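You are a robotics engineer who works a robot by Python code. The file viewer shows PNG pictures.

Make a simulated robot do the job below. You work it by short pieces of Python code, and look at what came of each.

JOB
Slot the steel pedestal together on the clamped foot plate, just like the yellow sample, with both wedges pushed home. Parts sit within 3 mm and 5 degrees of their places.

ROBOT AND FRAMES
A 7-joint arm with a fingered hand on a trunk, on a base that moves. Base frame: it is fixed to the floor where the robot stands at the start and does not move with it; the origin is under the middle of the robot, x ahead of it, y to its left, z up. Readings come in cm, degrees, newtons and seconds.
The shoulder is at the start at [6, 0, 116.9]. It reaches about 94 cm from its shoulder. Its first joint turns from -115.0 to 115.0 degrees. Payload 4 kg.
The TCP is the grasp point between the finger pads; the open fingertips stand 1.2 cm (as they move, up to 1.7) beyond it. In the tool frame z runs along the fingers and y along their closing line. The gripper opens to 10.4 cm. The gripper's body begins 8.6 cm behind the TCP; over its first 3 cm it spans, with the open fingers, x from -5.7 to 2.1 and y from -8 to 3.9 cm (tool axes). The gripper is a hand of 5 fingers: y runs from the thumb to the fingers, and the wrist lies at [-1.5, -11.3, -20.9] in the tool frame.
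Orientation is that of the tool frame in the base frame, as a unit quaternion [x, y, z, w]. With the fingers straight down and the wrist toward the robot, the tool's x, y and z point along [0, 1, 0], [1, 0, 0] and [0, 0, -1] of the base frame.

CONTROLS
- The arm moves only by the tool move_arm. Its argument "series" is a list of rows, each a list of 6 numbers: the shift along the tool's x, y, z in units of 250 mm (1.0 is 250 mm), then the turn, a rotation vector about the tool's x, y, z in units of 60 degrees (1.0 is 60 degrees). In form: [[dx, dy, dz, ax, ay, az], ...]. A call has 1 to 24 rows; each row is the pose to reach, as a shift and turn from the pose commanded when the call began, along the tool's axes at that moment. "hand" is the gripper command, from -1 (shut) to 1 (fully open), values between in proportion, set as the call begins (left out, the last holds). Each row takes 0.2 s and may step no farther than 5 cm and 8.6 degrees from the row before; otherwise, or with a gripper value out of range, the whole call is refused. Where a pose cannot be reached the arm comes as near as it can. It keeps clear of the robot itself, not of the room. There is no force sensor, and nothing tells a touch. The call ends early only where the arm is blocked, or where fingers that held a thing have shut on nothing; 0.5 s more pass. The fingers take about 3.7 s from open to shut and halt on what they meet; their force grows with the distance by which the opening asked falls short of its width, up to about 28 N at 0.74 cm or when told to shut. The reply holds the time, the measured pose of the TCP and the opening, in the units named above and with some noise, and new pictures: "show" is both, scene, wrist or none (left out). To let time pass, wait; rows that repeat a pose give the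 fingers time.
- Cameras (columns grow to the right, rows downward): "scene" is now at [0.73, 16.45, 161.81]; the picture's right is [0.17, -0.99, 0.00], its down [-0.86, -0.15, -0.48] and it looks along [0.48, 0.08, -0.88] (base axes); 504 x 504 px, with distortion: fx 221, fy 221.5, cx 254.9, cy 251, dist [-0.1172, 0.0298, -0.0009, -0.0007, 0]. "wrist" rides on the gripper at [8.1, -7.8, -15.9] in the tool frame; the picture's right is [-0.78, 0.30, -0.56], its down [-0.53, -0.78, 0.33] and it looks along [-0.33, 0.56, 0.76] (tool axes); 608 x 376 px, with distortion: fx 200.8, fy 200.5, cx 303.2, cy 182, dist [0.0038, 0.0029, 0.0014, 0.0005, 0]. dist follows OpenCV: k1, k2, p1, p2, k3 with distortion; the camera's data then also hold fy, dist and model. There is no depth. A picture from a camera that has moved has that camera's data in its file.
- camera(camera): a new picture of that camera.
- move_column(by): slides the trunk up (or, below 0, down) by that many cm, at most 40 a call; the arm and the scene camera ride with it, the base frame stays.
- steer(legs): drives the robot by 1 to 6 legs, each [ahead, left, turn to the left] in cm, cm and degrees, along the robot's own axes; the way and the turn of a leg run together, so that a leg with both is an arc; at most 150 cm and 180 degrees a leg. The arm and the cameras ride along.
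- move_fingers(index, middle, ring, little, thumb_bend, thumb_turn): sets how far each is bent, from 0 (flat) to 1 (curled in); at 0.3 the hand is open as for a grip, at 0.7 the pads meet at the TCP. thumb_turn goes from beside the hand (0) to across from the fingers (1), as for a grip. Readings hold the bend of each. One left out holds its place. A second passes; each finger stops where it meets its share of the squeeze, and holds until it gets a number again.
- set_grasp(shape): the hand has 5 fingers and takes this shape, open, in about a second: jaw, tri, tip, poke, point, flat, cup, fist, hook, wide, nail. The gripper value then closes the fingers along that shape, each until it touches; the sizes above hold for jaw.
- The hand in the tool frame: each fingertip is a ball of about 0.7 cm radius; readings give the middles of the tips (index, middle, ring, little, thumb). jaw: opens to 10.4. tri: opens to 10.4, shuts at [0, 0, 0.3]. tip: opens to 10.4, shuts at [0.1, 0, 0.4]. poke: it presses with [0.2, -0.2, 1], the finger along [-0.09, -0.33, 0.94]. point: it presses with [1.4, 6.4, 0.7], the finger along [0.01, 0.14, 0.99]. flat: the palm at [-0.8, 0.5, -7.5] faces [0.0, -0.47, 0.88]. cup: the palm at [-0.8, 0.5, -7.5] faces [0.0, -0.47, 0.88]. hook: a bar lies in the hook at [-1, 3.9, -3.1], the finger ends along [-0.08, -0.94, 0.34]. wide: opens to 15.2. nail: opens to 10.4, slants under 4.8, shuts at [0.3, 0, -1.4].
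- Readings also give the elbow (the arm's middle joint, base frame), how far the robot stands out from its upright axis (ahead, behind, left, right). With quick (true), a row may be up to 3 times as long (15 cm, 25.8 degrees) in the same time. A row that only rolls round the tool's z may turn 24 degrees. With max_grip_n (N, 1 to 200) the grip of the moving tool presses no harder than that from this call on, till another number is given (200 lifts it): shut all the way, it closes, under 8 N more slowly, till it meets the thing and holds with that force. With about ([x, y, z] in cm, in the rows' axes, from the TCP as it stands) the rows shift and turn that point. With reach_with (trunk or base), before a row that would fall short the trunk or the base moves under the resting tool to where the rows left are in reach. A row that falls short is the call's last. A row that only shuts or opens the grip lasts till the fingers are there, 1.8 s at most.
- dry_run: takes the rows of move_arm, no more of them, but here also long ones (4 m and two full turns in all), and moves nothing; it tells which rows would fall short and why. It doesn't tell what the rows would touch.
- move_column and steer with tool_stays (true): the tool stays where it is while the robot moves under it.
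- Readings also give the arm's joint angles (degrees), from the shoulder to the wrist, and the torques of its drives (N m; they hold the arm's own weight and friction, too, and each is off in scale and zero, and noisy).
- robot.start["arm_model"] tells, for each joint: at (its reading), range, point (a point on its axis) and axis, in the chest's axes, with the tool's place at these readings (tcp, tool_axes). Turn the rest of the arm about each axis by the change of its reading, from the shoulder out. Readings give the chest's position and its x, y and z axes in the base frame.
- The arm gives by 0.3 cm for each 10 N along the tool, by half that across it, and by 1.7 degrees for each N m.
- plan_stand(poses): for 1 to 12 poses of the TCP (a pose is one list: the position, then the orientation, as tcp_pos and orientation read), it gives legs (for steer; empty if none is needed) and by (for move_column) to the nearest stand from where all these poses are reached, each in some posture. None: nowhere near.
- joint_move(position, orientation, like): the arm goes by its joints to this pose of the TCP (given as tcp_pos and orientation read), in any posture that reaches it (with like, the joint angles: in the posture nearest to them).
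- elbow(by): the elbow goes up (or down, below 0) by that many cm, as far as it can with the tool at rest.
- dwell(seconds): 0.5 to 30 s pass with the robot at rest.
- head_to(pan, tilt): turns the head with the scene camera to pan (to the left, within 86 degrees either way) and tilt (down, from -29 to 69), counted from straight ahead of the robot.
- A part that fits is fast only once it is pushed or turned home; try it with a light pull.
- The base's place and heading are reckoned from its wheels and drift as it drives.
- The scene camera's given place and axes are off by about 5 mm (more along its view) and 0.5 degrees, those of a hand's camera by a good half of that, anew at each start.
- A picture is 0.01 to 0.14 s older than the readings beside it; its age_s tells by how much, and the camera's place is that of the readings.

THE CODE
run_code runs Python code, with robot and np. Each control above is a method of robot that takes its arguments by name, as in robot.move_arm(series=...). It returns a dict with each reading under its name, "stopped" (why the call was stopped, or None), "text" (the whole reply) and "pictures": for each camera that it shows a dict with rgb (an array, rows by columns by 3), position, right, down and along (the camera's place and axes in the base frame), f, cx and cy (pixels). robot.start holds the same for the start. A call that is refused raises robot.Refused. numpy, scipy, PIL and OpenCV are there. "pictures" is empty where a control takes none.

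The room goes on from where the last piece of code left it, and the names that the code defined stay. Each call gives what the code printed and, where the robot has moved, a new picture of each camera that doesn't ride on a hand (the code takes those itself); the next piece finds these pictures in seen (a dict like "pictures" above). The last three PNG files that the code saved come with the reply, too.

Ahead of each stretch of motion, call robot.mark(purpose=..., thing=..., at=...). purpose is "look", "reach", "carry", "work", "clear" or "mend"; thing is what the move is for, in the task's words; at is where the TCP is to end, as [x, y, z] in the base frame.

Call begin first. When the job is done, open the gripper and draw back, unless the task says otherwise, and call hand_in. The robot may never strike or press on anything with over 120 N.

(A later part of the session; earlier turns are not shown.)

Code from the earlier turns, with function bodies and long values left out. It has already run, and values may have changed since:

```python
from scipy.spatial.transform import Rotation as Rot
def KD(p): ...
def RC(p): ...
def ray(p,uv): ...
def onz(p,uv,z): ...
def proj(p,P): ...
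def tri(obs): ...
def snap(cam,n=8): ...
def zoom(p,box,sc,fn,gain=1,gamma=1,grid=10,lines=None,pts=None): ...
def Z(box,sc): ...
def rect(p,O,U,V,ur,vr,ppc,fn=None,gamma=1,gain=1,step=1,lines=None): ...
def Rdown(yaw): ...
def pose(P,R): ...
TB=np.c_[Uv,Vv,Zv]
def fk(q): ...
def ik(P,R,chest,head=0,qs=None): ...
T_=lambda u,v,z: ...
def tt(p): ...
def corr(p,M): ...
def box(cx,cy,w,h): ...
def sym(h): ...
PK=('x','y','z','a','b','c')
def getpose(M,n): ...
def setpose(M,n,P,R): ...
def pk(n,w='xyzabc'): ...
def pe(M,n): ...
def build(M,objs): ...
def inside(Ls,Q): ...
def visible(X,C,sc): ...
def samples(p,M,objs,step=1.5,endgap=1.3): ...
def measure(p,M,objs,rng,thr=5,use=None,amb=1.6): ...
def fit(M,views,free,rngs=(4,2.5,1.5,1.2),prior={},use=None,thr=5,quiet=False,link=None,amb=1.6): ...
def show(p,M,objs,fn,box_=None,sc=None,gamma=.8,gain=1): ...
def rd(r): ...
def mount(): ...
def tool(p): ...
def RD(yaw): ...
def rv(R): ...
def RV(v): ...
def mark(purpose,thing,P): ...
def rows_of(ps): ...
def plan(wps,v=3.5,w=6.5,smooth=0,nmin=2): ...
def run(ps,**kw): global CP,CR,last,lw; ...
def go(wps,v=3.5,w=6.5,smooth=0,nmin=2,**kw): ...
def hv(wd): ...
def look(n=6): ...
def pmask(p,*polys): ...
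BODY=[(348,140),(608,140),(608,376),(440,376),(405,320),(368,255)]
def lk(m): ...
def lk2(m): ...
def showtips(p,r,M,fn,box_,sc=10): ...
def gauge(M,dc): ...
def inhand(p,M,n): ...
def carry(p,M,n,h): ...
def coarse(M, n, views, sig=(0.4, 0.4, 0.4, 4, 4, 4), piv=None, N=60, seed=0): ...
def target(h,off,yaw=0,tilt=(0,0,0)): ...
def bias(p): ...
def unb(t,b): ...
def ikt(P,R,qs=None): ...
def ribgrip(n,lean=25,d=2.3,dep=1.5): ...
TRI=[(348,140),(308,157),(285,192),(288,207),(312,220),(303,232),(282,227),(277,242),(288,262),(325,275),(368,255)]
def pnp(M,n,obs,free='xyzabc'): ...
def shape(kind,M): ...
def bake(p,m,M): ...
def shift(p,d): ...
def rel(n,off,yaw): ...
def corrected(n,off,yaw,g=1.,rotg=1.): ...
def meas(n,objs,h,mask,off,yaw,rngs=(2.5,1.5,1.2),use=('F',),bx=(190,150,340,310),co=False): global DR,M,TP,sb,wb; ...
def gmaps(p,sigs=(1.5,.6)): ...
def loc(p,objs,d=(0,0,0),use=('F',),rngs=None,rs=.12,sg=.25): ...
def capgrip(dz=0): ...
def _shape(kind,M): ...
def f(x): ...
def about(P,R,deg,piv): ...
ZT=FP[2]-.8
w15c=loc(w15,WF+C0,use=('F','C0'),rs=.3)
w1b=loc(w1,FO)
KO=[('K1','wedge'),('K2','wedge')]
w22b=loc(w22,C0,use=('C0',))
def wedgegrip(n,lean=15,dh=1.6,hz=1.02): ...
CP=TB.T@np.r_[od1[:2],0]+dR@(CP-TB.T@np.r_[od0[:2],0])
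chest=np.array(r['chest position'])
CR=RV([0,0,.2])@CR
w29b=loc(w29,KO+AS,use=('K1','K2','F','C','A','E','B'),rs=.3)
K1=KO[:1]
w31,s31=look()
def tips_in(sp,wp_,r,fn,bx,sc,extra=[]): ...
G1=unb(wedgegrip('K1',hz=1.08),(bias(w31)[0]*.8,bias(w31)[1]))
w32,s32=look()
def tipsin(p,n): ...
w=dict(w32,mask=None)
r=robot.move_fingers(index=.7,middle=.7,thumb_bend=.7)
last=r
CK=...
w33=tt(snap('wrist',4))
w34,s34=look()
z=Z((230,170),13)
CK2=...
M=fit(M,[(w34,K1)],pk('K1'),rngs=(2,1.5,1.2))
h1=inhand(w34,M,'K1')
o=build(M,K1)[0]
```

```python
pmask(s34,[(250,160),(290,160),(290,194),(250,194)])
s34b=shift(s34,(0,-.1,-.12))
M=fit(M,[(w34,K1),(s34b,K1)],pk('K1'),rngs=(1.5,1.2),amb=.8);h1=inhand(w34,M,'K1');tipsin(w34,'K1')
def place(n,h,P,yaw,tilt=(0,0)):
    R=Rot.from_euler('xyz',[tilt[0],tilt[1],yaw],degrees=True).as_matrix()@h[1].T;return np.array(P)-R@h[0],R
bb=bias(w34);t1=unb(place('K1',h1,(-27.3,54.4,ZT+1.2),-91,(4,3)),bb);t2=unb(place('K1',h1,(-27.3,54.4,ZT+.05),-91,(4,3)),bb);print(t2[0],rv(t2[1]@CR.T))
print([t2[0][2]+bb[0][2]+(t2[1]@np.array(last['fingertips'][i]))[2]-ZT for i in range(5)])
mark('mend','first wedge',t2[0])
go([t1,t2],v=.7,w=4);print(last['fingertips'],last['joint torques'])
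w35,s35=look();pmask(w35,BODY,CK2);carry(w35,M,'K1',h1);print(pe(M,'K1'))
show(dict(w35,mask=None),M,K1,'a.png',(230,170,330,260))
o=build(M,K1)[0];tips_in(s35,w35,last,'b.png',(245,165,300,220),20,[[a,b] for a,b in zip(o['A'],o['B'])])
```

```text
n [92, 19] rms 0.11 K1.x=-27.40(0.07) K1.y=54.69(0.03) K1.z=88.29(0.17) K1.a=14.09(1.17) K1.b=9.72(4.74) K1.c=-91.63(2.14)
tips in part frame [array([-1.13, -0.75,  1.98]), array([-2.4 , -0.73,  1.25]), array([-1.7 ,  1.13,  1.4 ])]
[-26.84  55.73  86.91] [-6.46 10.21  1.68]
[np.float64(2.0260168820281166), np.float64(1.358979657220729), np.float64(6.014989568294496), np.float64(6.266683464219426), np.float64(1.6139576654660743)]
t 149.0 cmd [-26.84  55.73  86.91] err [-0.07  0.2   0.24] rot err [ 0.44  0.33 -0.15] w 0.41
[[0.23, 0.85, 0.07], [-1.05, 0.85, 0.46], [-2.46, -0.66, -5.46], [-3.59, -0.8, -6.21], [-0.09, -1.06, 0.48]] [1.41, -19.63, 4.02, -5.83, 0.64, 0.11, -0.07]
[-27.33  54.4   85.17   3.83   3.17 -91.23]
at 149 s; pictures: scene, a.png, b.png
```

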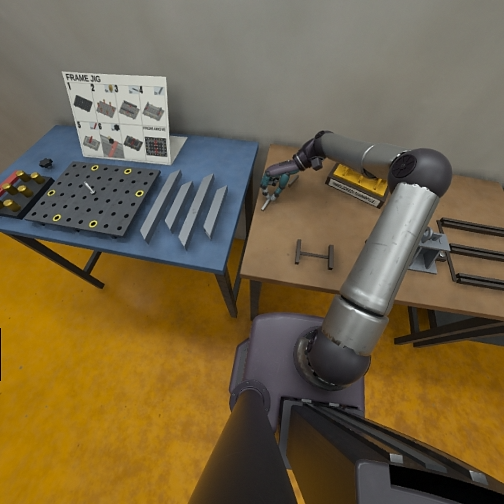

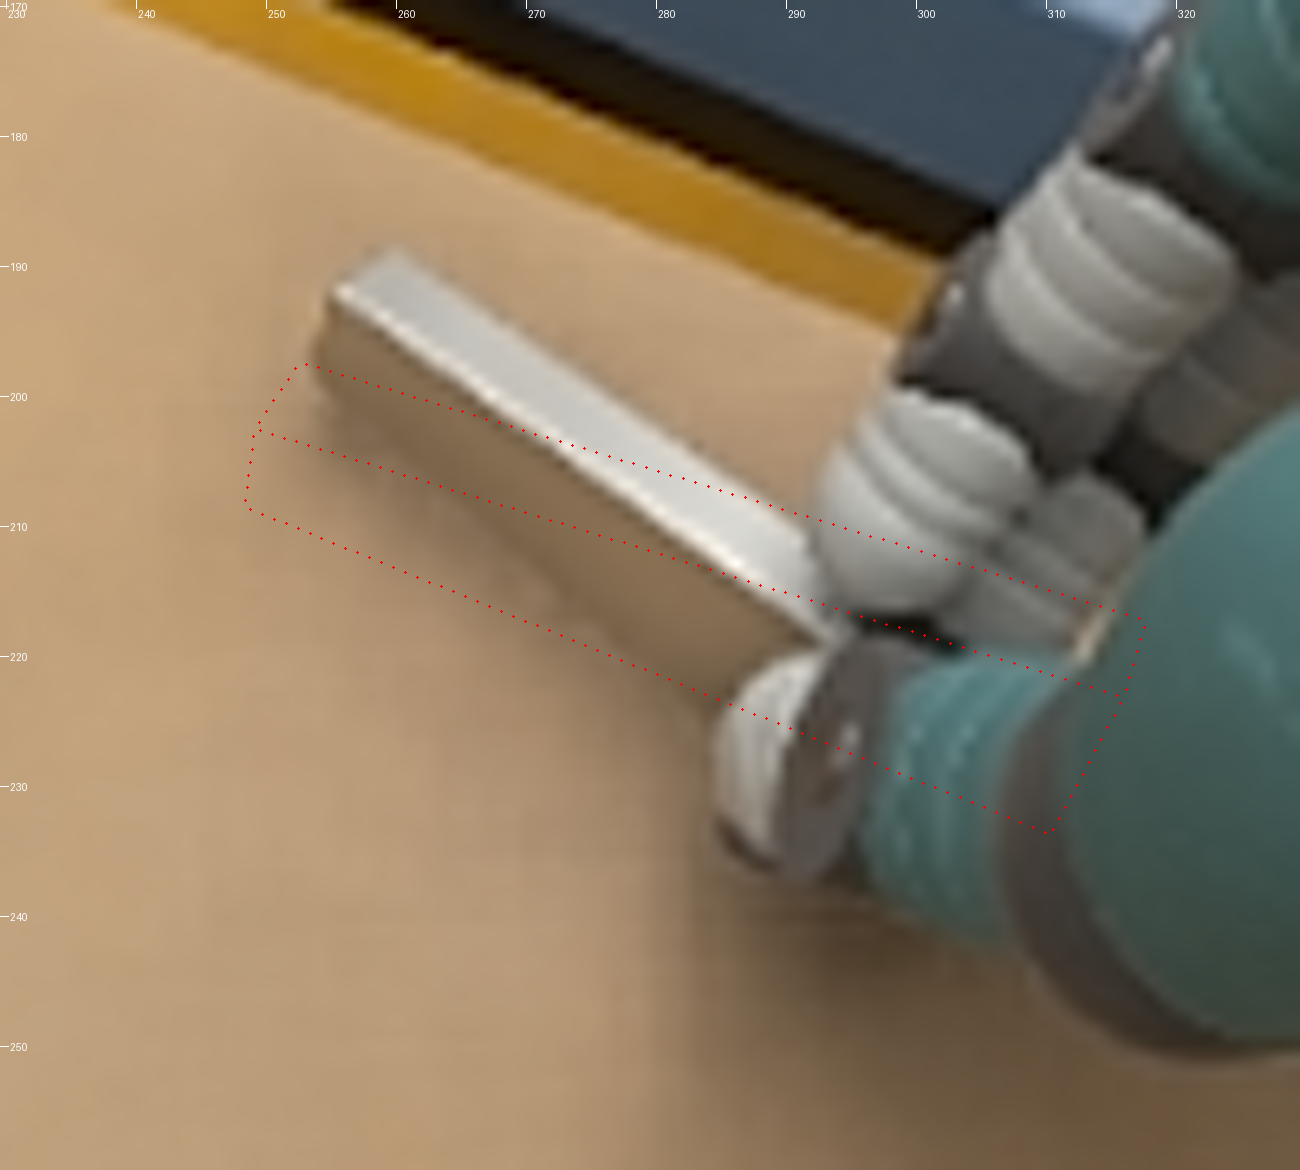

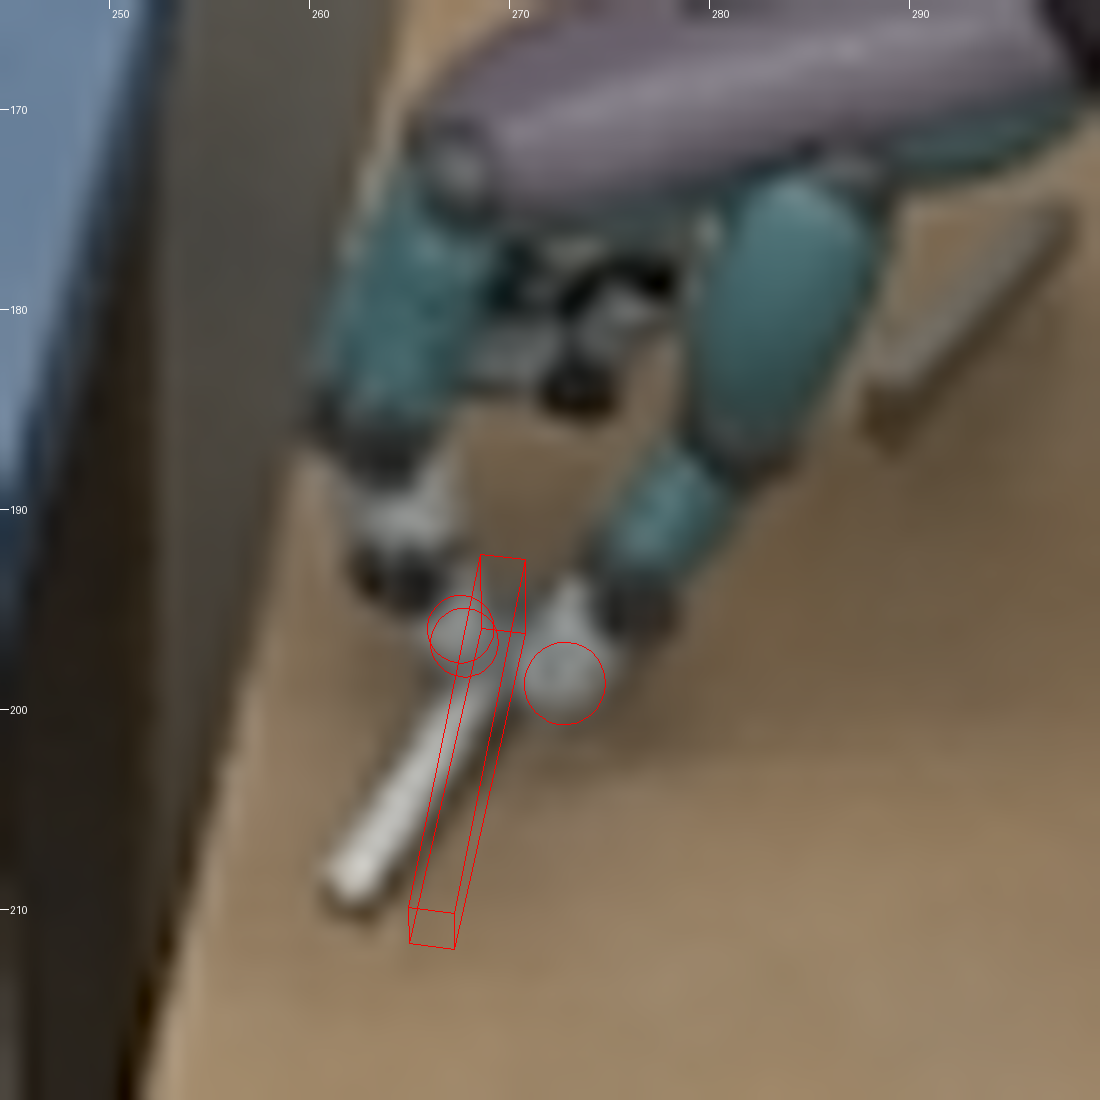

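```python
z=Z((230,170),13);zs=Z((245,165),20);s35b=shift(s35,(0,-.1,-.12))
print(tri([(corr(w35,M),z(362,270)),(corr(s35b,M),zs(348,893))]))
CK3=[(348,140),(305,168),(296,192),(290,203),(291,217),(284,219),(282,232),(290,241),(320,258),(368,250)];pmask(w35,BODY,CK3);pmask(s35b,[(250,160),(290,160),(290,202),(269,202),(265,199),(250,199)])
setpose(M,'K1',(-27.9,54.6,ZT),(3,0,-107))
M=coarse(M,'K1',[(w35,K1),(s35b,K1)],sig=(.3,.3,.15,6,2,4))
M=fit(M,[(w35,K1),(s35b,K1)],pk('K1'),rngs=(1.5,1.2),amb=.8,prior={'K1.b':(0,3)});tipsin(w35,'K1')
show(dict(w35,mask=None),M,K1,'a.png',(230,170,330,260))
```

```text
(array([-28.95,  50.87,  85.89]), [0.45, 0.14])
coarse [ 0.29 -0.34 -0.09 -4.81 -1.26 -0.34] [-56, -56, -56, -56, -56]
n [80, 18] rms 0.07 K1.x=-27.54(0.11) K1.y=54.16(0.05) K1.z=85.02(0.15) K1.a=8.05(1.26) K1.b=-0.18(2.60) K1.c=-110.46(1.76)
tips in part frame [array([-1.33, -0.38,  2.39]), array([-2.26, -1.02,  1.67]), array([-2.14,  1.09,  1.34])]
at 149 s; pictures: a.png
```

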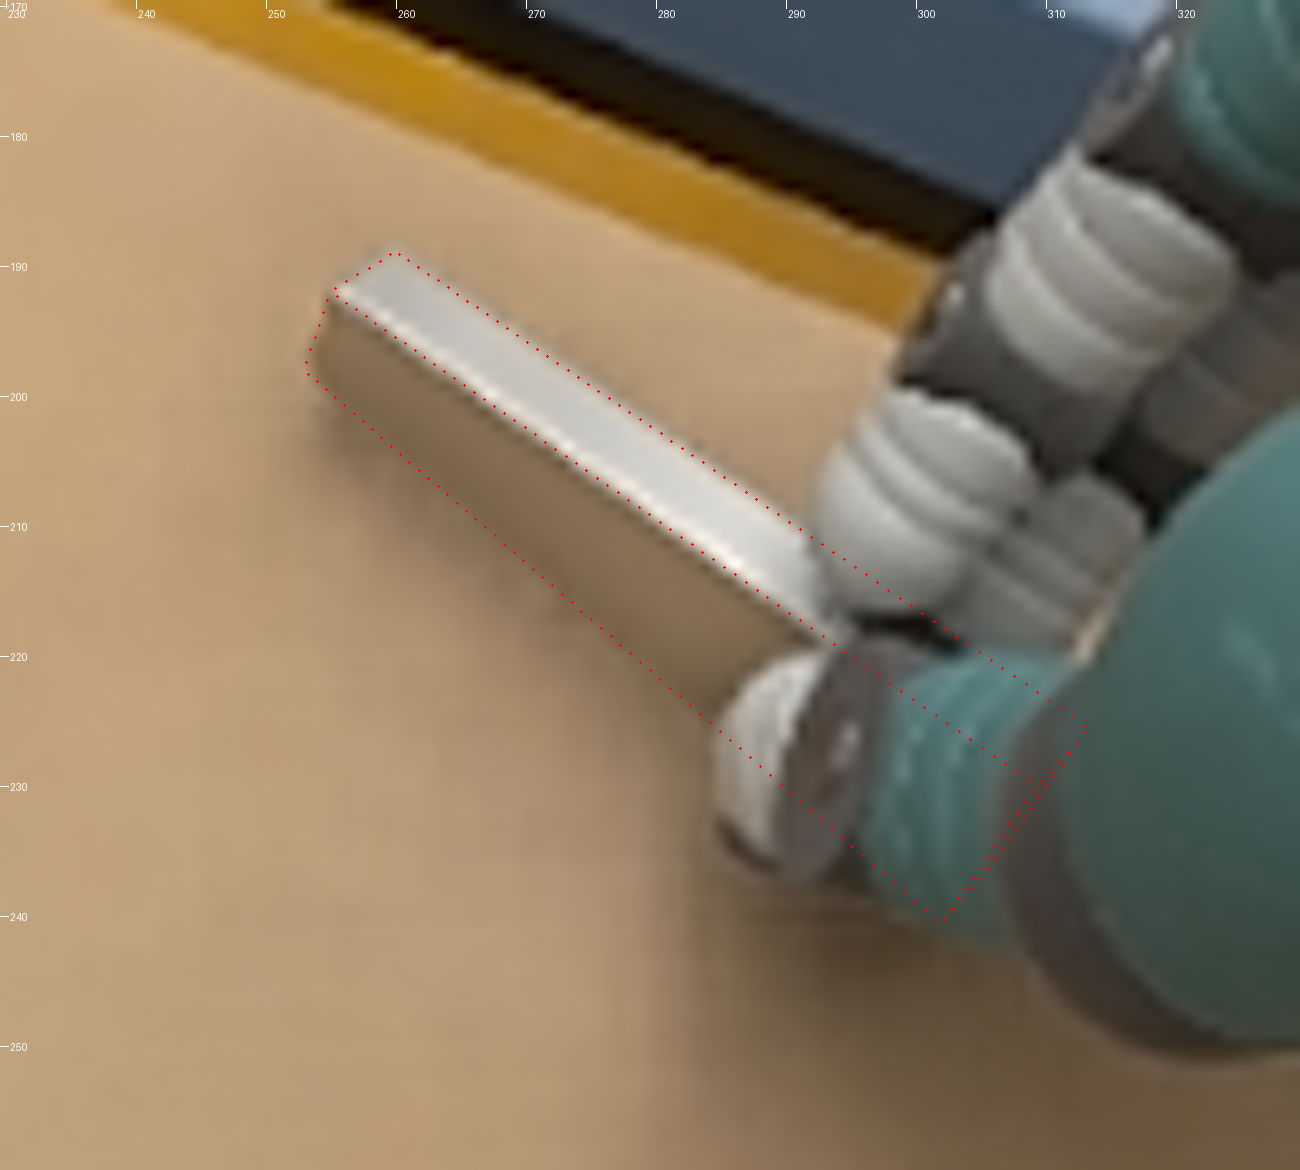

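```python
r=robot.move_fingers(index=.58);print(r['fingertips'])
run([(CP,CR)],hand=hv(2.8));print(last['fingertips'],last['shape'])
TK=[(348,140),(308,157),(285,192),(288,204),(305,213),(316,214),(311,233),(284,227),(278,242),(288,262),(325,275),(368,255)]
w36,s36=look();pmask(w36,BODY,TK);M['K1.a']=M['K1.b']=0;M['K1.z']=ZT
M=coarse(M,'K1',[(w36,K1)],sig=(.3,.3,.01,.01,.01,6));M['K1.a']=M['K1.b']=0
M=fit(M,[(w36,K1)],pk('K1','xyc'),rngs=(1.5,1.2));tipsin(w36,'K1')
m=fit(M,[(w36,K1)],pk('K1','xyzc'),rngs=(1.5,1.2))
show(dict(w36,mask=None),M,K1,'a.png',(230,170,330,260))
```

```text
[[0.19, 2.46, 0.23], [-0.96, 0.97, 0.73], [-2.46, -0.66, -5.46], [-3.59, -0.8, -6.21], [0.14, -0.47, 0.25]]
t 151.2 cmd [-26.84  55.73  86.91] err [-0.17  0.31  0.05] rot err [ 0.47  0.19 -0.18] w 2.76
[[0.22, 3.38, 0.25], [-0.96, 2.03, 0.52], [-2.46, -0.66, -5.46], [-3.59, -0.8, -6.21], [0.08, -1.59, 0.4]] tri
coarse [-0.59 -0.09 -0.    0.   -0.   -7.37] [-78, -78, -78, -78, -78]
n [121] rms 0.11 K1.x=-28.09(0.02) K1.y=54.15(0.03) K1.c=-118.04(0.22)
tips in part frame [array([-0.27, -2.7 ,  2.37]), array([-1.73, -2.15,  1.46]), array([-2.72,  1.49,  1.29])]
n [120] rms 0.08 K1.x=-28.36(0.14) K1.y=54.07(0.04) K1.z=84.71(0.17) K1.c=-118.00(0.20)
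at 151 s; pictures: scene, a.png
```

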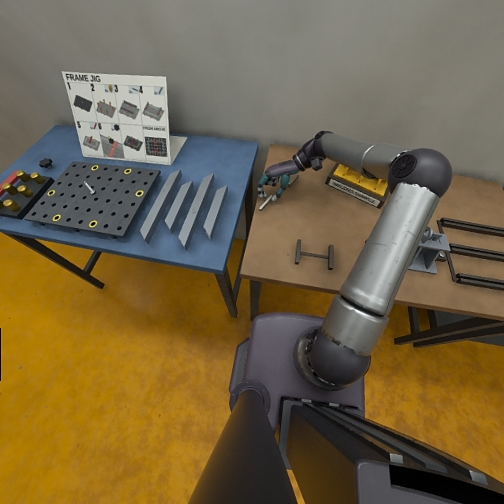

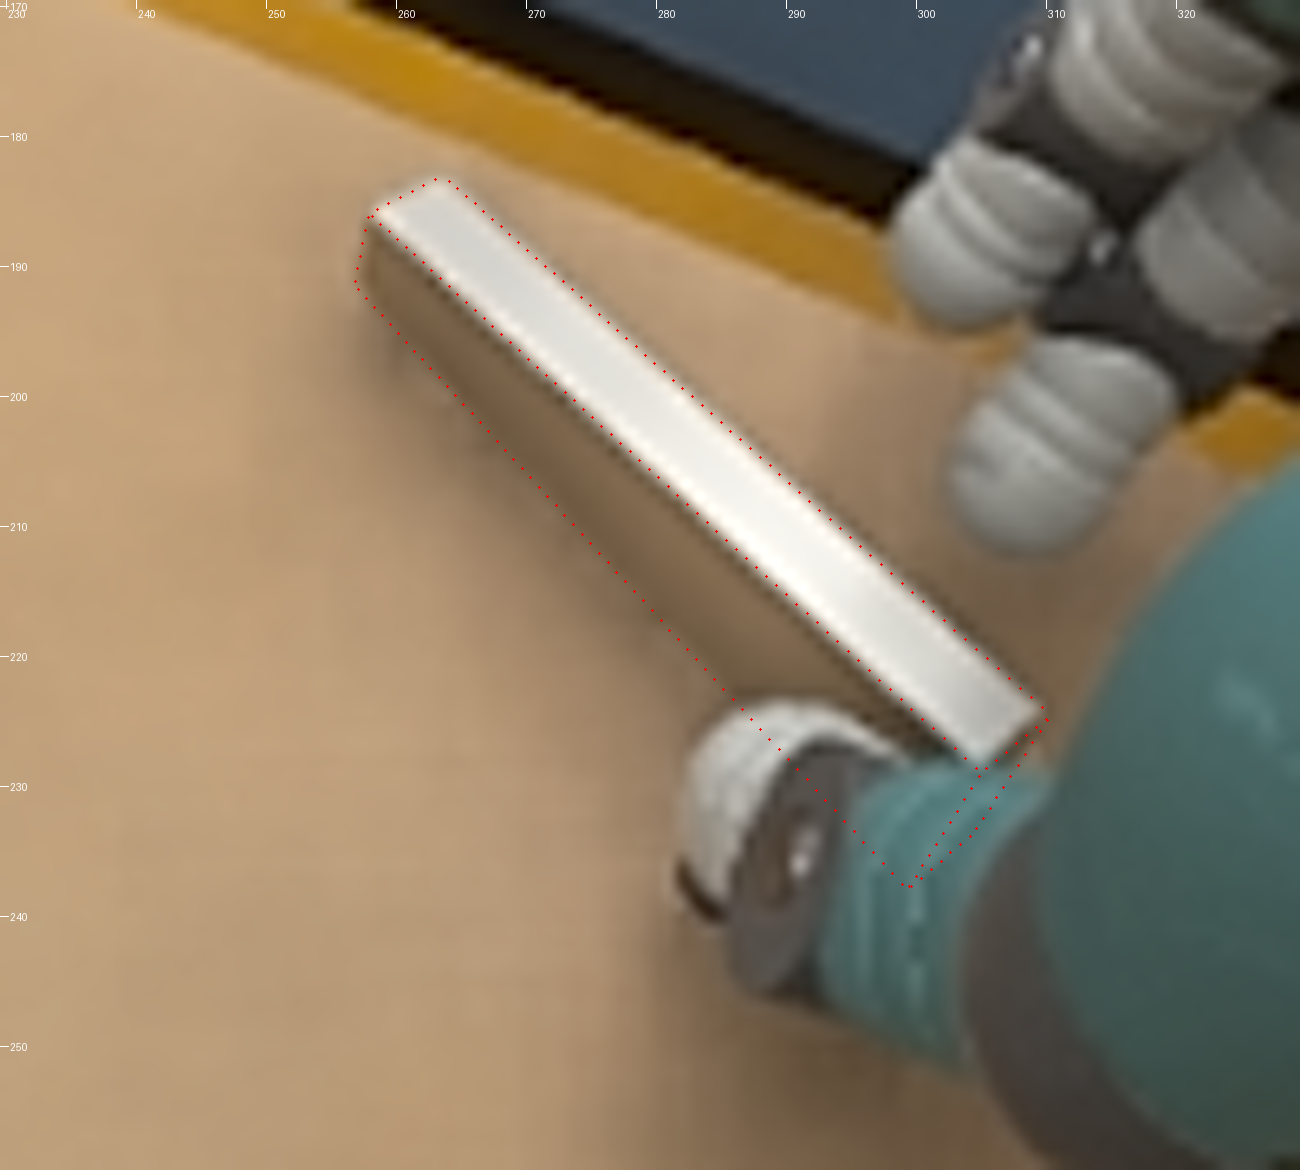

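```python
pmask(w32,BODY,TK)
m0=dict(M);setpose(m0,'K1',(-27.2,54.2,ZT),(0,0,-89.7))
m=fit(m0,[(w32,K1)],pk('K1','xyzc'),rngs=(1.5,1.2))
m=fit(m0,[(w32,K1)],pk('K1','xyc')+['kL','k0','k1','kt'],rngs=(1.5,1.2))
m=fit(M,[(w36,K1)],pk('K1','xyc')+['kL','k0','k1','kt'],rngs=(1.5,1.2))
m0['K1.x']=-27.53
for p in(w29b,w22b,w15c): m=fit(m0,[(p,KO)],pk('K1','xyc')+pk('K2','xyc')+['kL','k0','k1','kt'],rngs=(1.5,1.2),amb=.8,prior={'kL':.5,'k0':.3,'k1':.3,'kt':.1})
K2=KO[1:];m=coarse(M,'K2',[(w1b,K2)],sig=(.3,.3,.01,.01,.01,1));m=fit(m,[(w1b,K2)],pk('K2','xyc')+['kL','k0','k1','kt'],rngs=(2,1.5,1.2),prior={'kL':.5,'k0':.3,'k1':.3,'kt':.1})
o=build(M,K1)[0];tips_in(s36,w36,last,'b.png',(245,165,300,220),20,[[a,b] for a,b in zip(o['A'],o['B'])])
```

```text
n [141] rms 0.10 K1.x=-27.27(0.04) K1.y=54.19(0.02) K1.z=84.89(0.09) K1.c=-89.84(0.17)
n [143] rms 0.09 K1.x=-27.18(0.03) K1.y=54.17(0.03) K1.c=-89.89(0.78) kL=6.92(0.05) k0=2.00(0.15) k1=1.06(0.09) kt=0.76(0.01)
n [119] rms 0.07 K1.x=-28.08(0.04) K1.y=54.14(0.06) K1.c=-117.96(0.69) kL=6.97(0.13) k0=1.96(0.09) k1=1.03(0.07) kt=0.75(0.01)
n [178] rms 0.11 K1.x=-27.50(0.02) K1.y=54.20(0.03) K1.c=-89.57(0.40) K2.x=-19.95(0.03) K2.y=67.28(0.06) K2.c=65.50(0.60) kL=6.96(0.07) k0=1.98(0.07) k1=1.06(0.06) kt=0.79(0.02)
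n [141] rms 0.12 K1.x=-27.48(0.02) K1.y=54.13(0.07) K1.c=-89.51(0.32) K2.x=-19.90(0.03) K2.y=67.28(0.10) K2.c=65.50(0.57) kL=7.02(0.10) k0=1.99(0.07) k1=1.14(0.07) kt=0.74(0.02)
code11:107: RuntimeWarning: invalid value encountered in sqrt
  sd=np.sqrt(np.diag(np.linalg.pinv(s.jac.T@s.jac)))*.5
n [52] rms 0.12 K1.x=-27.86(0.07) K1.y=54.19(0.09) K1.c=-89.20(1.80) K2.x=208693.74(nan) K2.y=185322.27(nan) K2.c=61440.71(nan) kL=7.05(0.17) k0=1.92(0.10) k1=1.00(0.10) kt=0.83(0.07)
coarse [ 0.06 -0.1  -0.   -0.   -0.    0.21] [-80, -80, -80, -80, -80]
n [111] rms 0.12 K2.x=-19.87(0.11) K2.y=67.34(0.23) K2.c=65.76(0.73) kL=7.02(0.49) k0=1.90(0.09) k1=1.00(0.06) kt=0.80(0.04)
at 151 s; pictures: b.png
```

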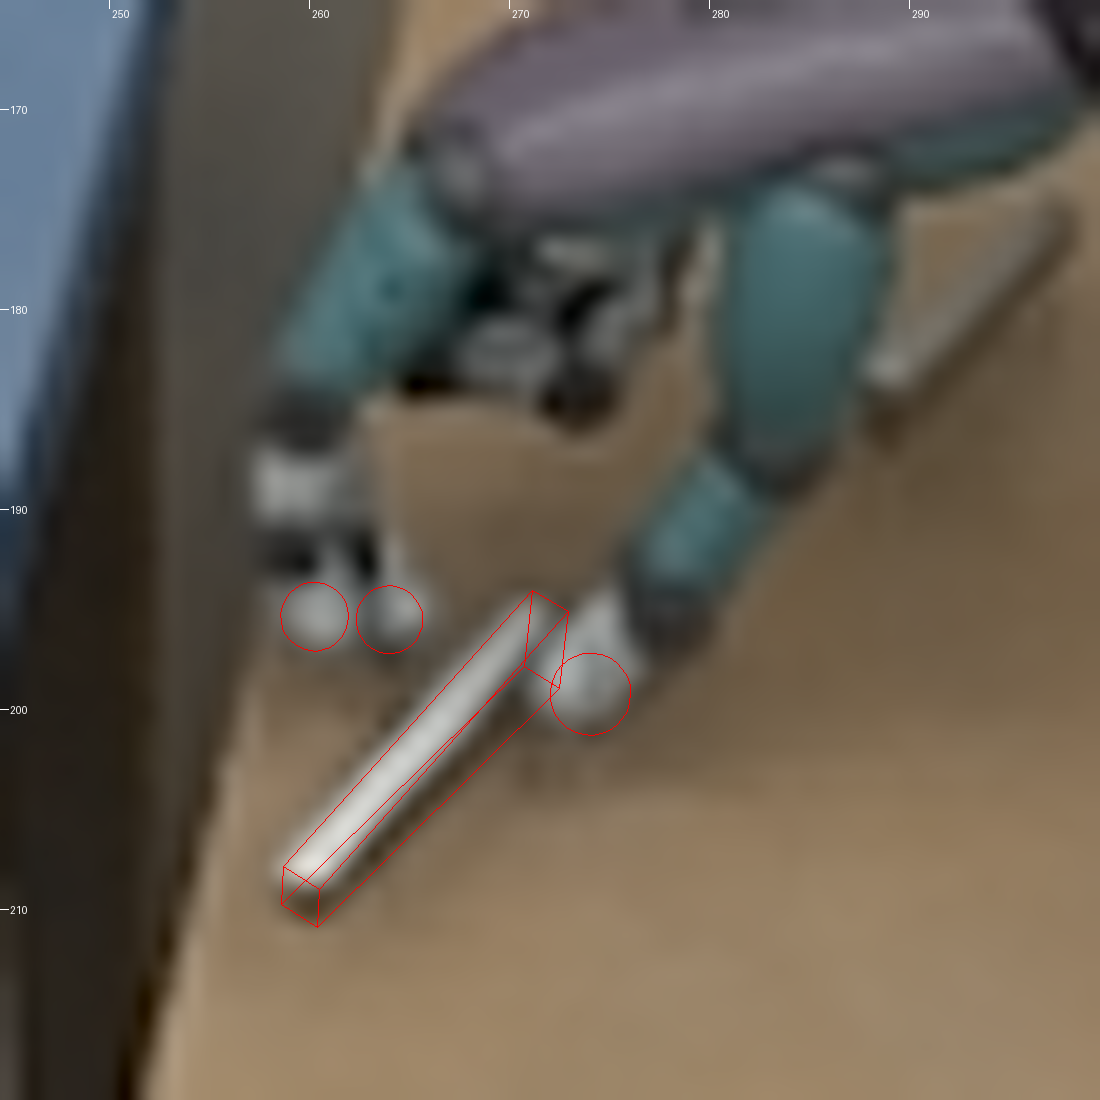

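```python
M.update(kL=6.96,k0=1.97,k1=1.03,kt=.76);ZT=84.97;M['K1.z']=ZT
M=fit(M,[(w36,K1)],pk('K1','xyc'),rngs=(1.5,1.2))
def wedgegrip(n,lean=7,dh=1.9,hz=.85):
    P,R=getpose(M,n);Rt=R@RV([0,0,180])@RV([0,lean,0])@RD(0);return P+R@[-3.5+dh,0,hz]-Rt@[0,-.08,.36],Rt
G1=unb(wedgegrip('K1',hz=.95),bias(w36))
go([G1],w=7,hand=hv(4.5));print(last['fingertips'],last['bend'],last['joint angles'])
w37,s37=look();pmask(w37,BODY,TK)
M=fit(M,[(w37,K1)],pk('K1','xyc'),rngs=(3,2,1.5,1.2));tipsin(w37,'K1');m=fit(M,[(w37,K1)],pk('K1','xyzc'),rngs=(1.5,1.2))
show(dict(w37,mask=None),M,K1,'a.png',(230,170,330,260))
```

```text
n [118] rms 0.07 K1.x=-28.14(0.02) K1.y=54.12(0.03) K1.c=-118.00(0.20)
t 153.4 cmd [-27.27  55.3   86.23] err [0.06 0.28 0.1 ] rot err [ 0.38  0.35 -0.17] w 4.57
[[0.81, 2.99, 0.37], [-0.76, 2.99, 0.44], [-2.46, -0.66, -5.46], [-3.59, -0.8, -6.21], [0.05, -3.12, 0.31]] [0.52, 0.53, 0.95, 0.96, 0.52, 1.0] [14.3, 35.1, 31.2, 96.8, 26.5, 35.7, -68.9]
n [124] rms 0.13 K1.x=-28.11(0.02) K1.y=54.10(0.04) K1.c=-117.96(0.20)
tips in part frame [array([-0.89, -2.9 ,  1.1 ]), array([-2.43, -2.9 ,  0.83]), array([-1.64,  3.21,  1.05])]
n [123] rms 0.09 K1.x=-27.91(0.09) K1.y=53.97(0.07) K1.z=85.49(0.23) K1.c=-118.04(0.18)
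at 153 s; pictures: scene, a.png
```

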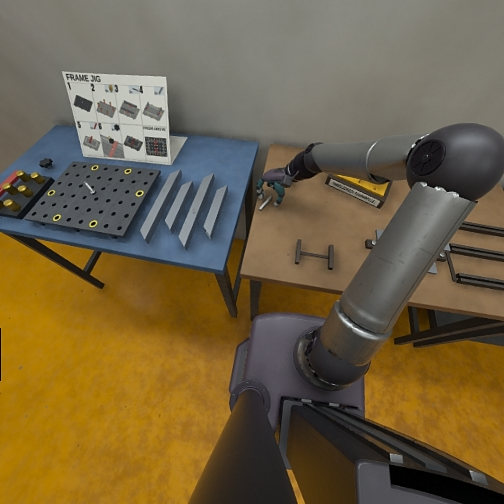

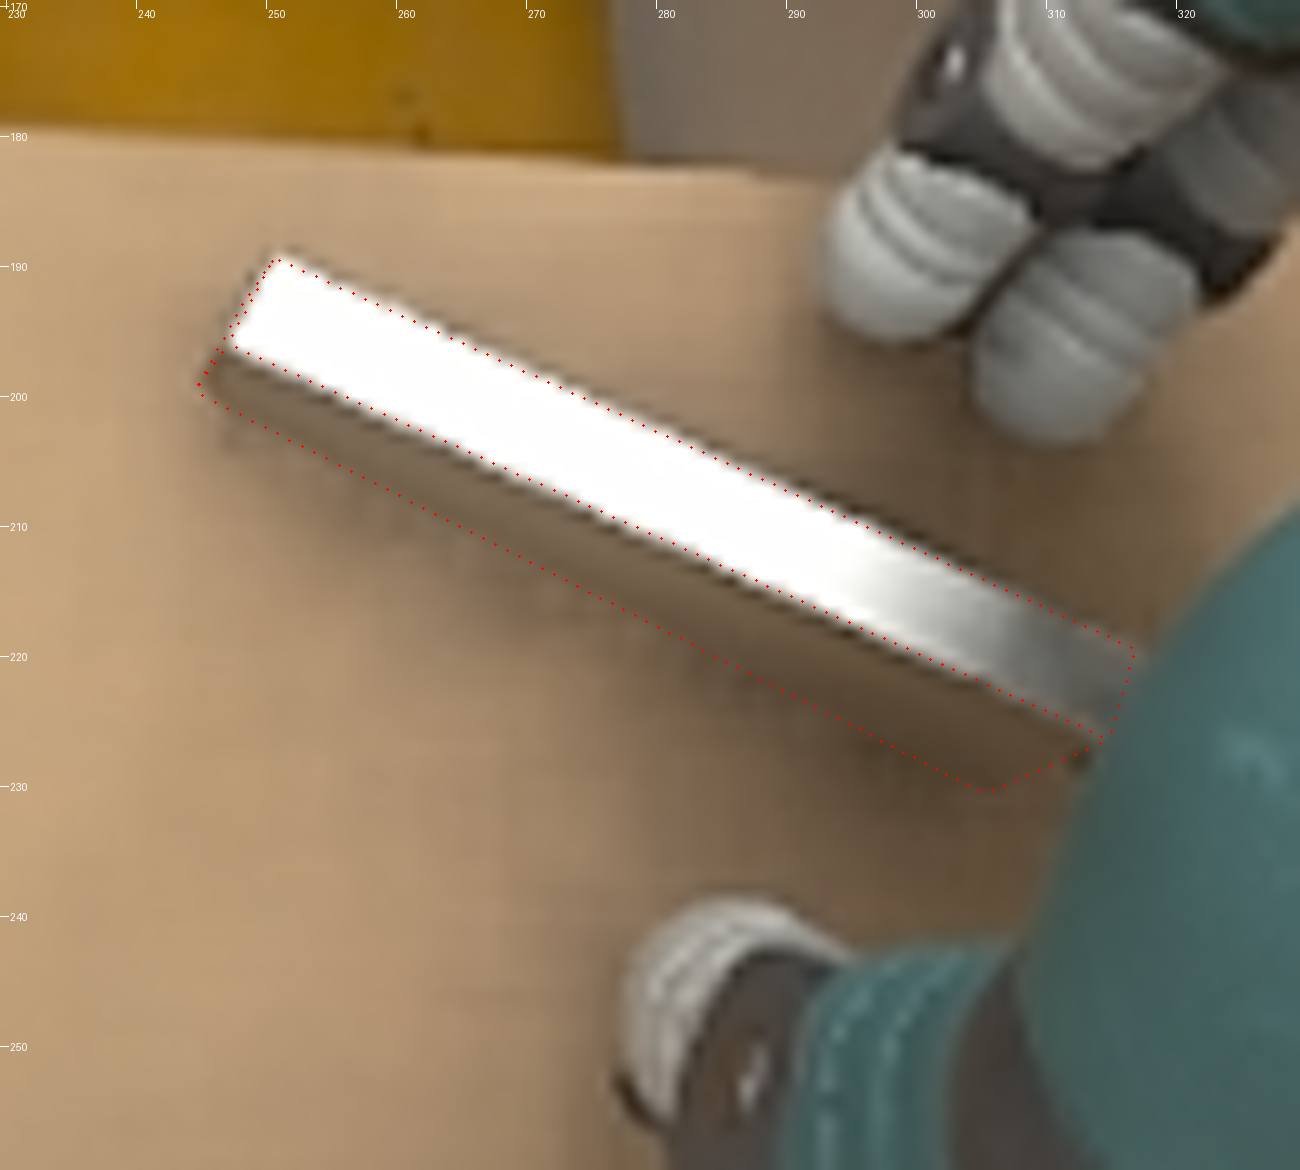

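```python
S_=getpose(M,'K1')[1]
run([(CP+S_@[.05,-.12,-.12],CR)],hand=hv(1.6),max_grip_n=14)
run([(CP,CR)],hand=-1);print(last['fingertips'],last['bend'])
w38,s38=look();pmask(w38,BODY,CK)
M=fit(M,[(w38,K1)],pk('K1','xyac'),rngs=(3,2,1.5,1.2));tipsin(w38,'K1');h1=inhand(w38,M,'K1')
show(dict(w38,mask=None),M,K1,'a.png',(230,170,330,260))
```

```text
t 154.2 cmd [-27.4   55.31  86.11] err [-0.16  0.25  0.17] rot err [ 0.35  0.28 -0.09] w 2.19
t 155.1 cmd [-27.4   55.31  86.11] err [-0.18  0.26  0.2 ] rot err [ 0.38  0.28 -0.09] w 1.36
[[0.91, 1.1, 0.34], [-0.91, 1.11, 0.2], [-2.55, -0.57, -6.39], [-3.6, -0.69, -7.01], [0.11, -0.79, -0.04]] [0.69, 0.69, 1.0, 1.0, 0.66, 1.0]
n [68] rms 0.10 K1.x=-28.23(0.05) K1.y=53.94(0.05) K1.a=-11.54(1.90) K1.c=-115.95(0.42)
tips in part frame [array([-0.85, -1.45,  0.85]), array([-2.68, -1.39,  0.77]), array([-1.63,  0.37,  1.5 ])]
at 155 s; pictures: scene, a.png
```

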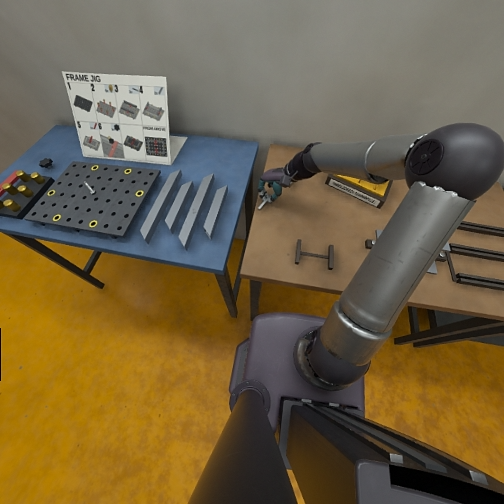

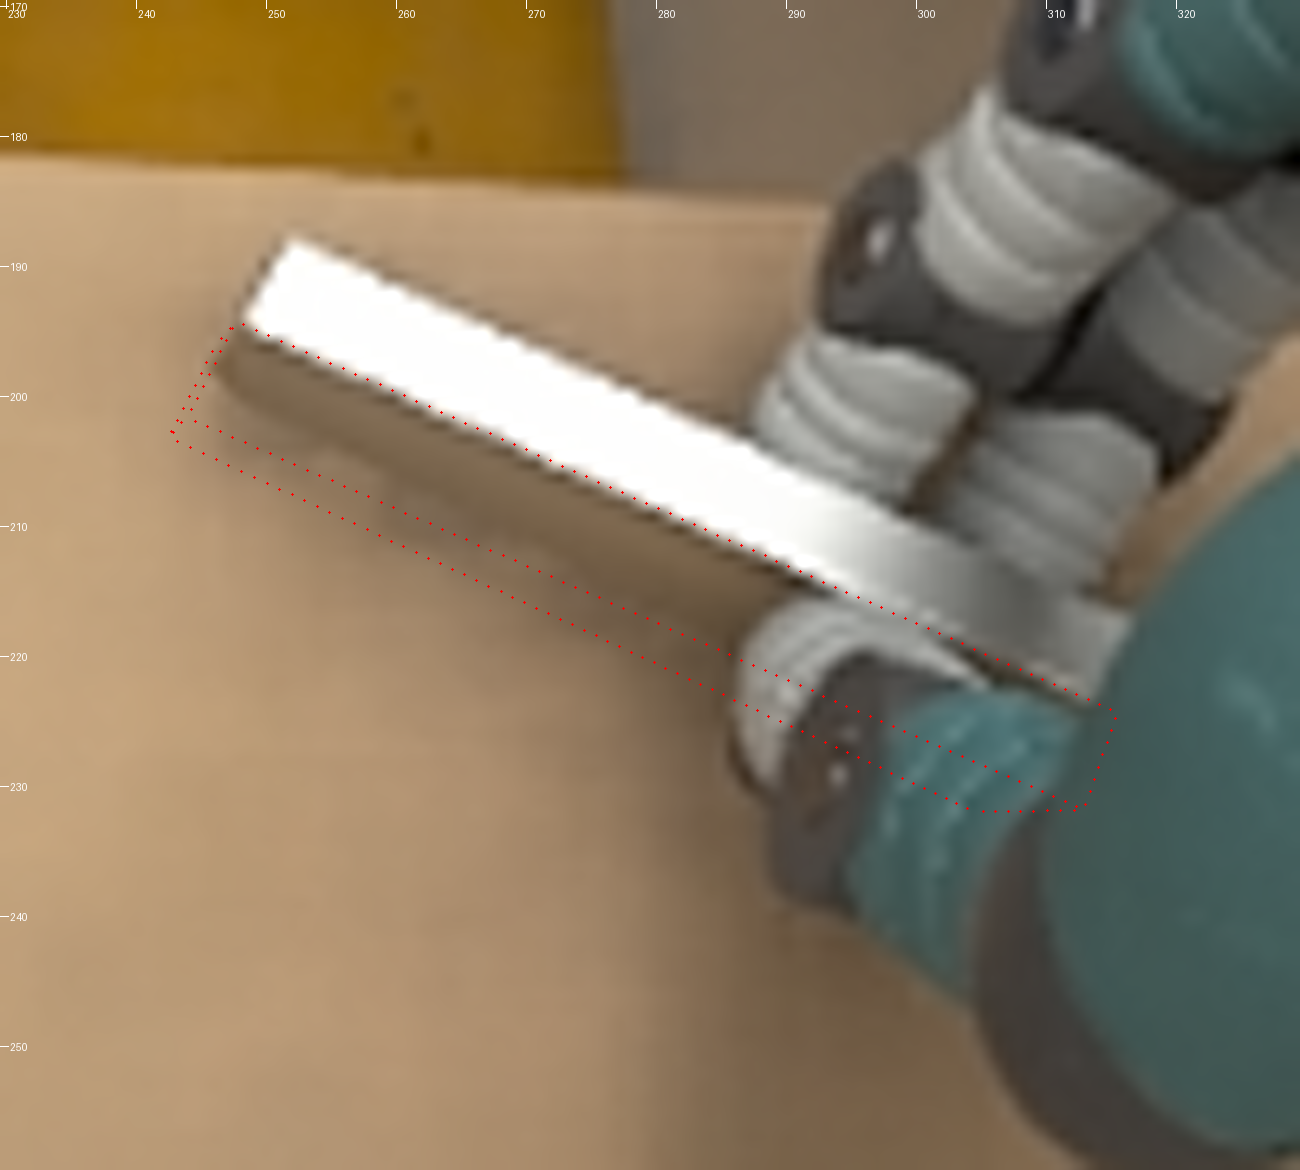

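```python
def fitK(n,w,s=None,sig=(.25,.25,.1,4,2,2),pr=None,objs=None):
    global M
    objs=objs or [(n,'wedge')];V=[(w,objs)]+([(s,objs)] if s is not None else [])
    M=coarse(M,n,V,sig=sig,piv=tool(w)[0]);M=fit(M,V,pk(n),rngs=(1.5,1.2),amb=.8,prior=pr or {},use=[n]);tipsin(w,n);return inhand(w,M,n)
setpose(M,'K1',(-28.4,54.25,ZT),(0,0,-118))
h1=fitK('K1',w38,pr={'K1.b':(0,.05)});print(last['joint torques'])
go([(CP+[0,0,.8],CR)],v=.4);print(last['fingertips'],last['bend'],last['joint torques'])
w39,s39=look();pmask(w39,BODY,CK);carry(w39,M,'K1',h1)
h1=fitK('K1',w39,pr={'K1.b':(0,2)})
show(dict(w39,mask=None),M,K1,'a.png',(230,170,330,260))
```

```text
coarse [-0.24 -0.08 -0.01 -0.84 -1.42  0.16] [-69, -69, -69, -69, -69]
n [85] rms 0.08 K1.x=-28.64(3.62) K1.y=53.58(3.96) K1.z=85.37(2.90) K1.a=2.41(13.50) K1.b=-0.00(0.05) K1.c=-117.90(1.77)
tips in part frame [array([-1.31, -1.06,  0.77]), array([-3.14, -1.07,  0.68]), array([-2.15,  0.84,  0.97])]
[1.64, -16.19, 3.24, -6.33, 0.59, 0.06, 0.05]
t 156.2 cmd [-27.4   55.31  86.91] err [-0.08  0.26  0.11] rot err [ 0.33  0.3  -0.05] w 1.15
[[0.91, 1.1, 0.34], [-0.87, 0.99, 0.31], [-2.49, -0.34, -6.64], [-3.65, -0.65, -7.01], [0.13, -0.78, 0.0]] [0.68, 0.69, 1.0, 1.0, 0.66, 1.0] [1.98, -16.59, 3.81, -6.8, 0.76, 0.01, 0.04]
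coarse [ 0.25  0.41 -0.04  0.35  0.21 -0.7 ] [-64, -64, -64, -64, -64]
n [89] rms 0.08 K1.x=-27.36(3.02) K1.y=54.98(3.32) K1.z=86.86(2.48) K1.a=6.59(10.13) K1.b=-0.09(1.98) K1.c=-118.40(1.52)
tips in part frame [array([ 0.49, -1.48,  0.11]), array([-1.28, -1.41, -0.09]), array([-0.35,  0.41,  0.13])]
at 156 s; pictures: scene, a.png
```

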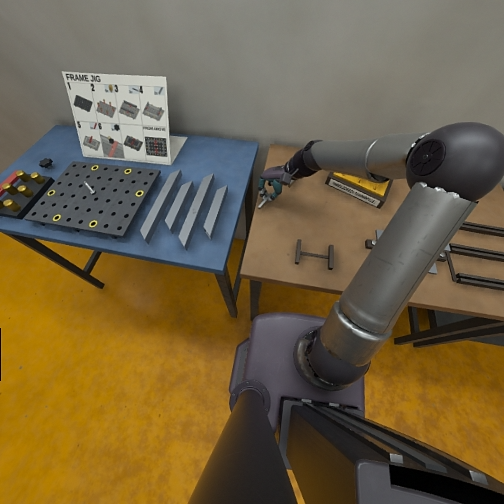

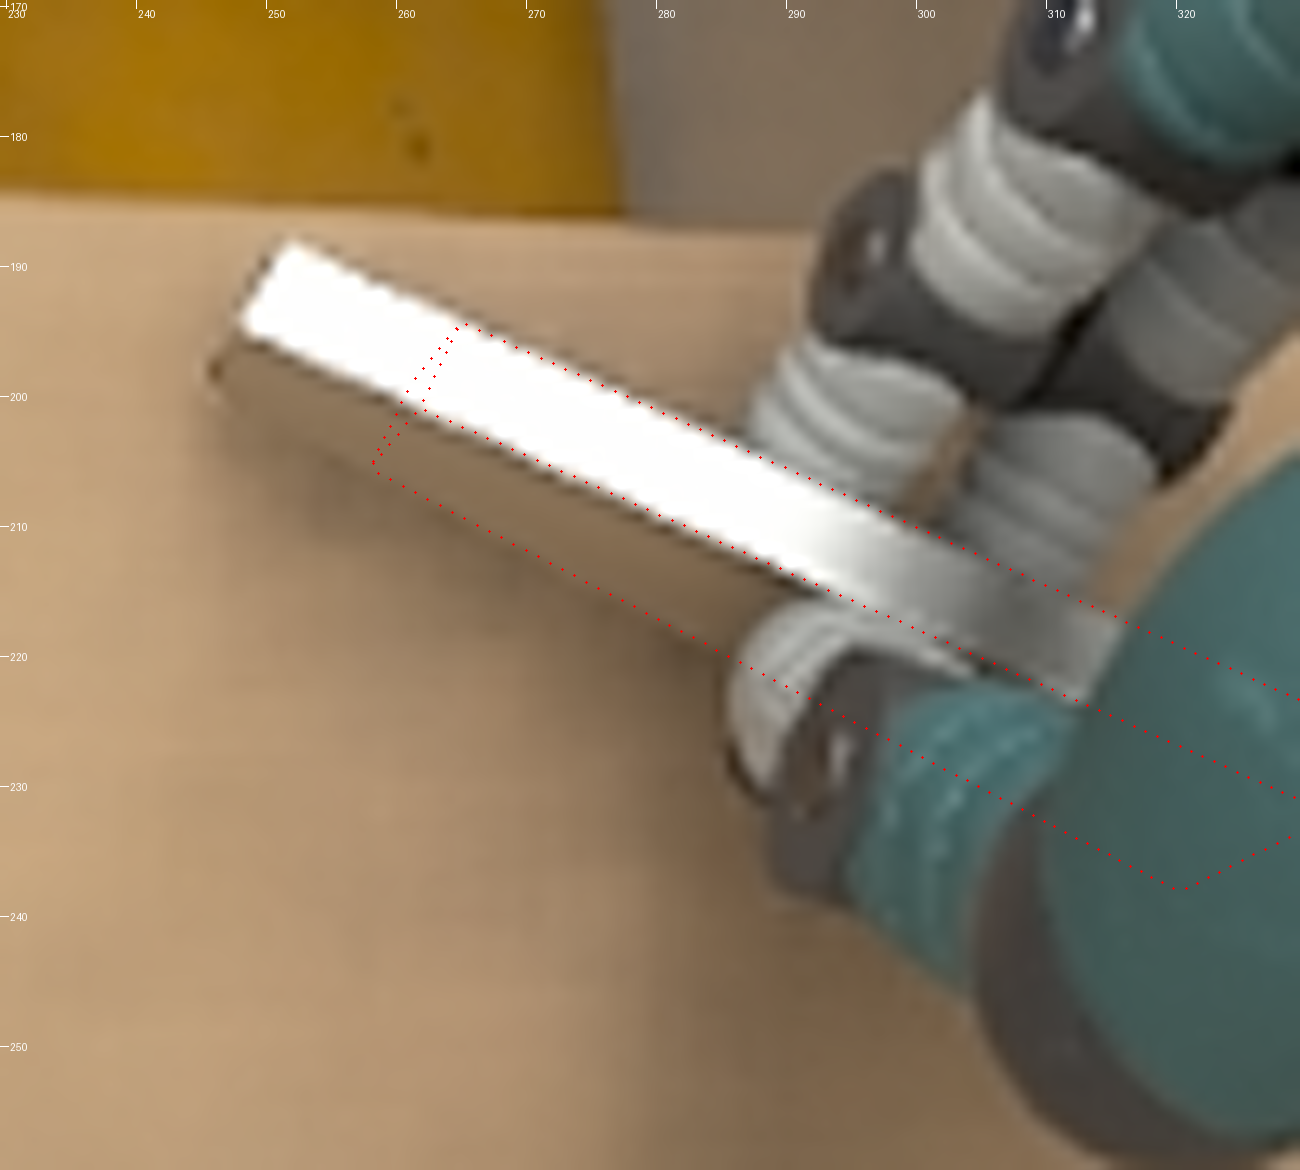

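```python
def fitK(n,w,s=None,objs=None,sig=(.15,.15,.05,2,1,2),tight=1.):
    global M
    objs=objs or [(n,'wedge')];V=[(w,objs)]+([(s,objs)] if s is not None else [])
    pr={n+'.'+k:(M[n+'.'+k],v*tight) for k,v in zip(PK,(.5,.5,.08,3,1.,5))}
    M=coarse(M,n,V,sig=sig,piv=tool(w)[0]);M=fit(M,V,pk(n),rngs=(1.5,1.2),amb=0,prior=pr,use=[n]);tipsin(w,n);return inhand(w,M,n)
setpose(M,'K1',(-28.6,54.25,85.1),(0,0,-118))
h1=fitK('K1',w38,tight=.3);carry(w39,M,'K1',h1);h1=fitK('K1',w39)
show(dict(w39,mask=None),M,K1,'a.png',(230,170,330,260))
tg=target(h1,(3,-7.2,10.5),90);qe=ik(TB@tg[0],TB@tg[1],chest,47.47,np.array([42,-2,0,124,-42,29,87.]))[0];qs=np.array(last['joint angles']);print(tg[0],qe)
Rc=RV([0,0,47.47])
for a in np.linspace(0,1,9):
    p,R,pts,_=fk(qs+(qe-qs)*a);print(TB.T@(Rc@p+chest),TB.T@Rc@R[:,2],TB.T@(Rc@pts[3]+chest))
```

```text
coarse [ 0.   -0.1  -0.01 -0.15 -0.39  0.3 ] [-60, -60, -60, -60, -60]
n [92] rms 0.14 K1.x=-28.57(0.02) K1.y=54.16(0.02) K1.z=85.10(0.02) K1.a=0.38(0.80) K1.b=0.02(0.30) K1.c=-117.59(0.32)
tips in part frame [array([-0.77, -0.87,  0.99]), array([-2.54, -0.75,  0.8 ]), array([-1.58,  1.02,  1.22])]
coarse [ 0.04 -0.08 -0.01 -0.29 -0.41 -0.57] [-60, -60, -60, -60, -60]
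n [104] rms 0.12 K1.x=-28.38(0.04) K1.y=54.09(0.03) K1.z=85.82(0.08) K1.a=3.11(1.04) K1.b=-0.02(0.91) K1.c=-118.12(0.53)
tips in part frame [array([-0.78, -0.95,  1.03]), array([-2.55, -0.86,  0.83]), array([-1.61,  0.93,  1.16])]
[22.05 35.35 97.54] [ 38.34  -4.65   0.5  122.38 -45.05  39.99  84.91]
[-27.35  55.49  87.16] [-0.06 -0.11 -0.99] [ -2.87  27.93 127.73]
[-20.26  54.87  87.2 ] [ 0.   -0.21 -0.98] [ -2.53  25.23 129.31]
[-13.27  53.76  87.71] [ 0.02 -0.29 -0.96] [ -2.51  22.45 130.66]
[-6.48 52.14 88.62] [-0.01 -0.32 -0.95] [ -2.81  19.61 131.79]
[ 0.06 49.97 89.86] [-0.05 -0.31 -0.95] [ -3.43  16.78 132.67]
[ 6.27 47.22 91.4 ] [-0.09 -0.25 -0.96] [ -4.36  14.   133.31]
[12.08 43.88 93.21] [-0.09 -0.15 -0.98] [ -5.61  11.31 133.7 ]
[17.39 39.92 95.27] [-0.05 -0.01 -1.  ] [ -7.14   8.75 133.84]
[22.05 35.35 97.54] [ 0.05  0.12 -0.99] [ -8.94   6.38 133.73]
at 156 s; pictures: a.png
```

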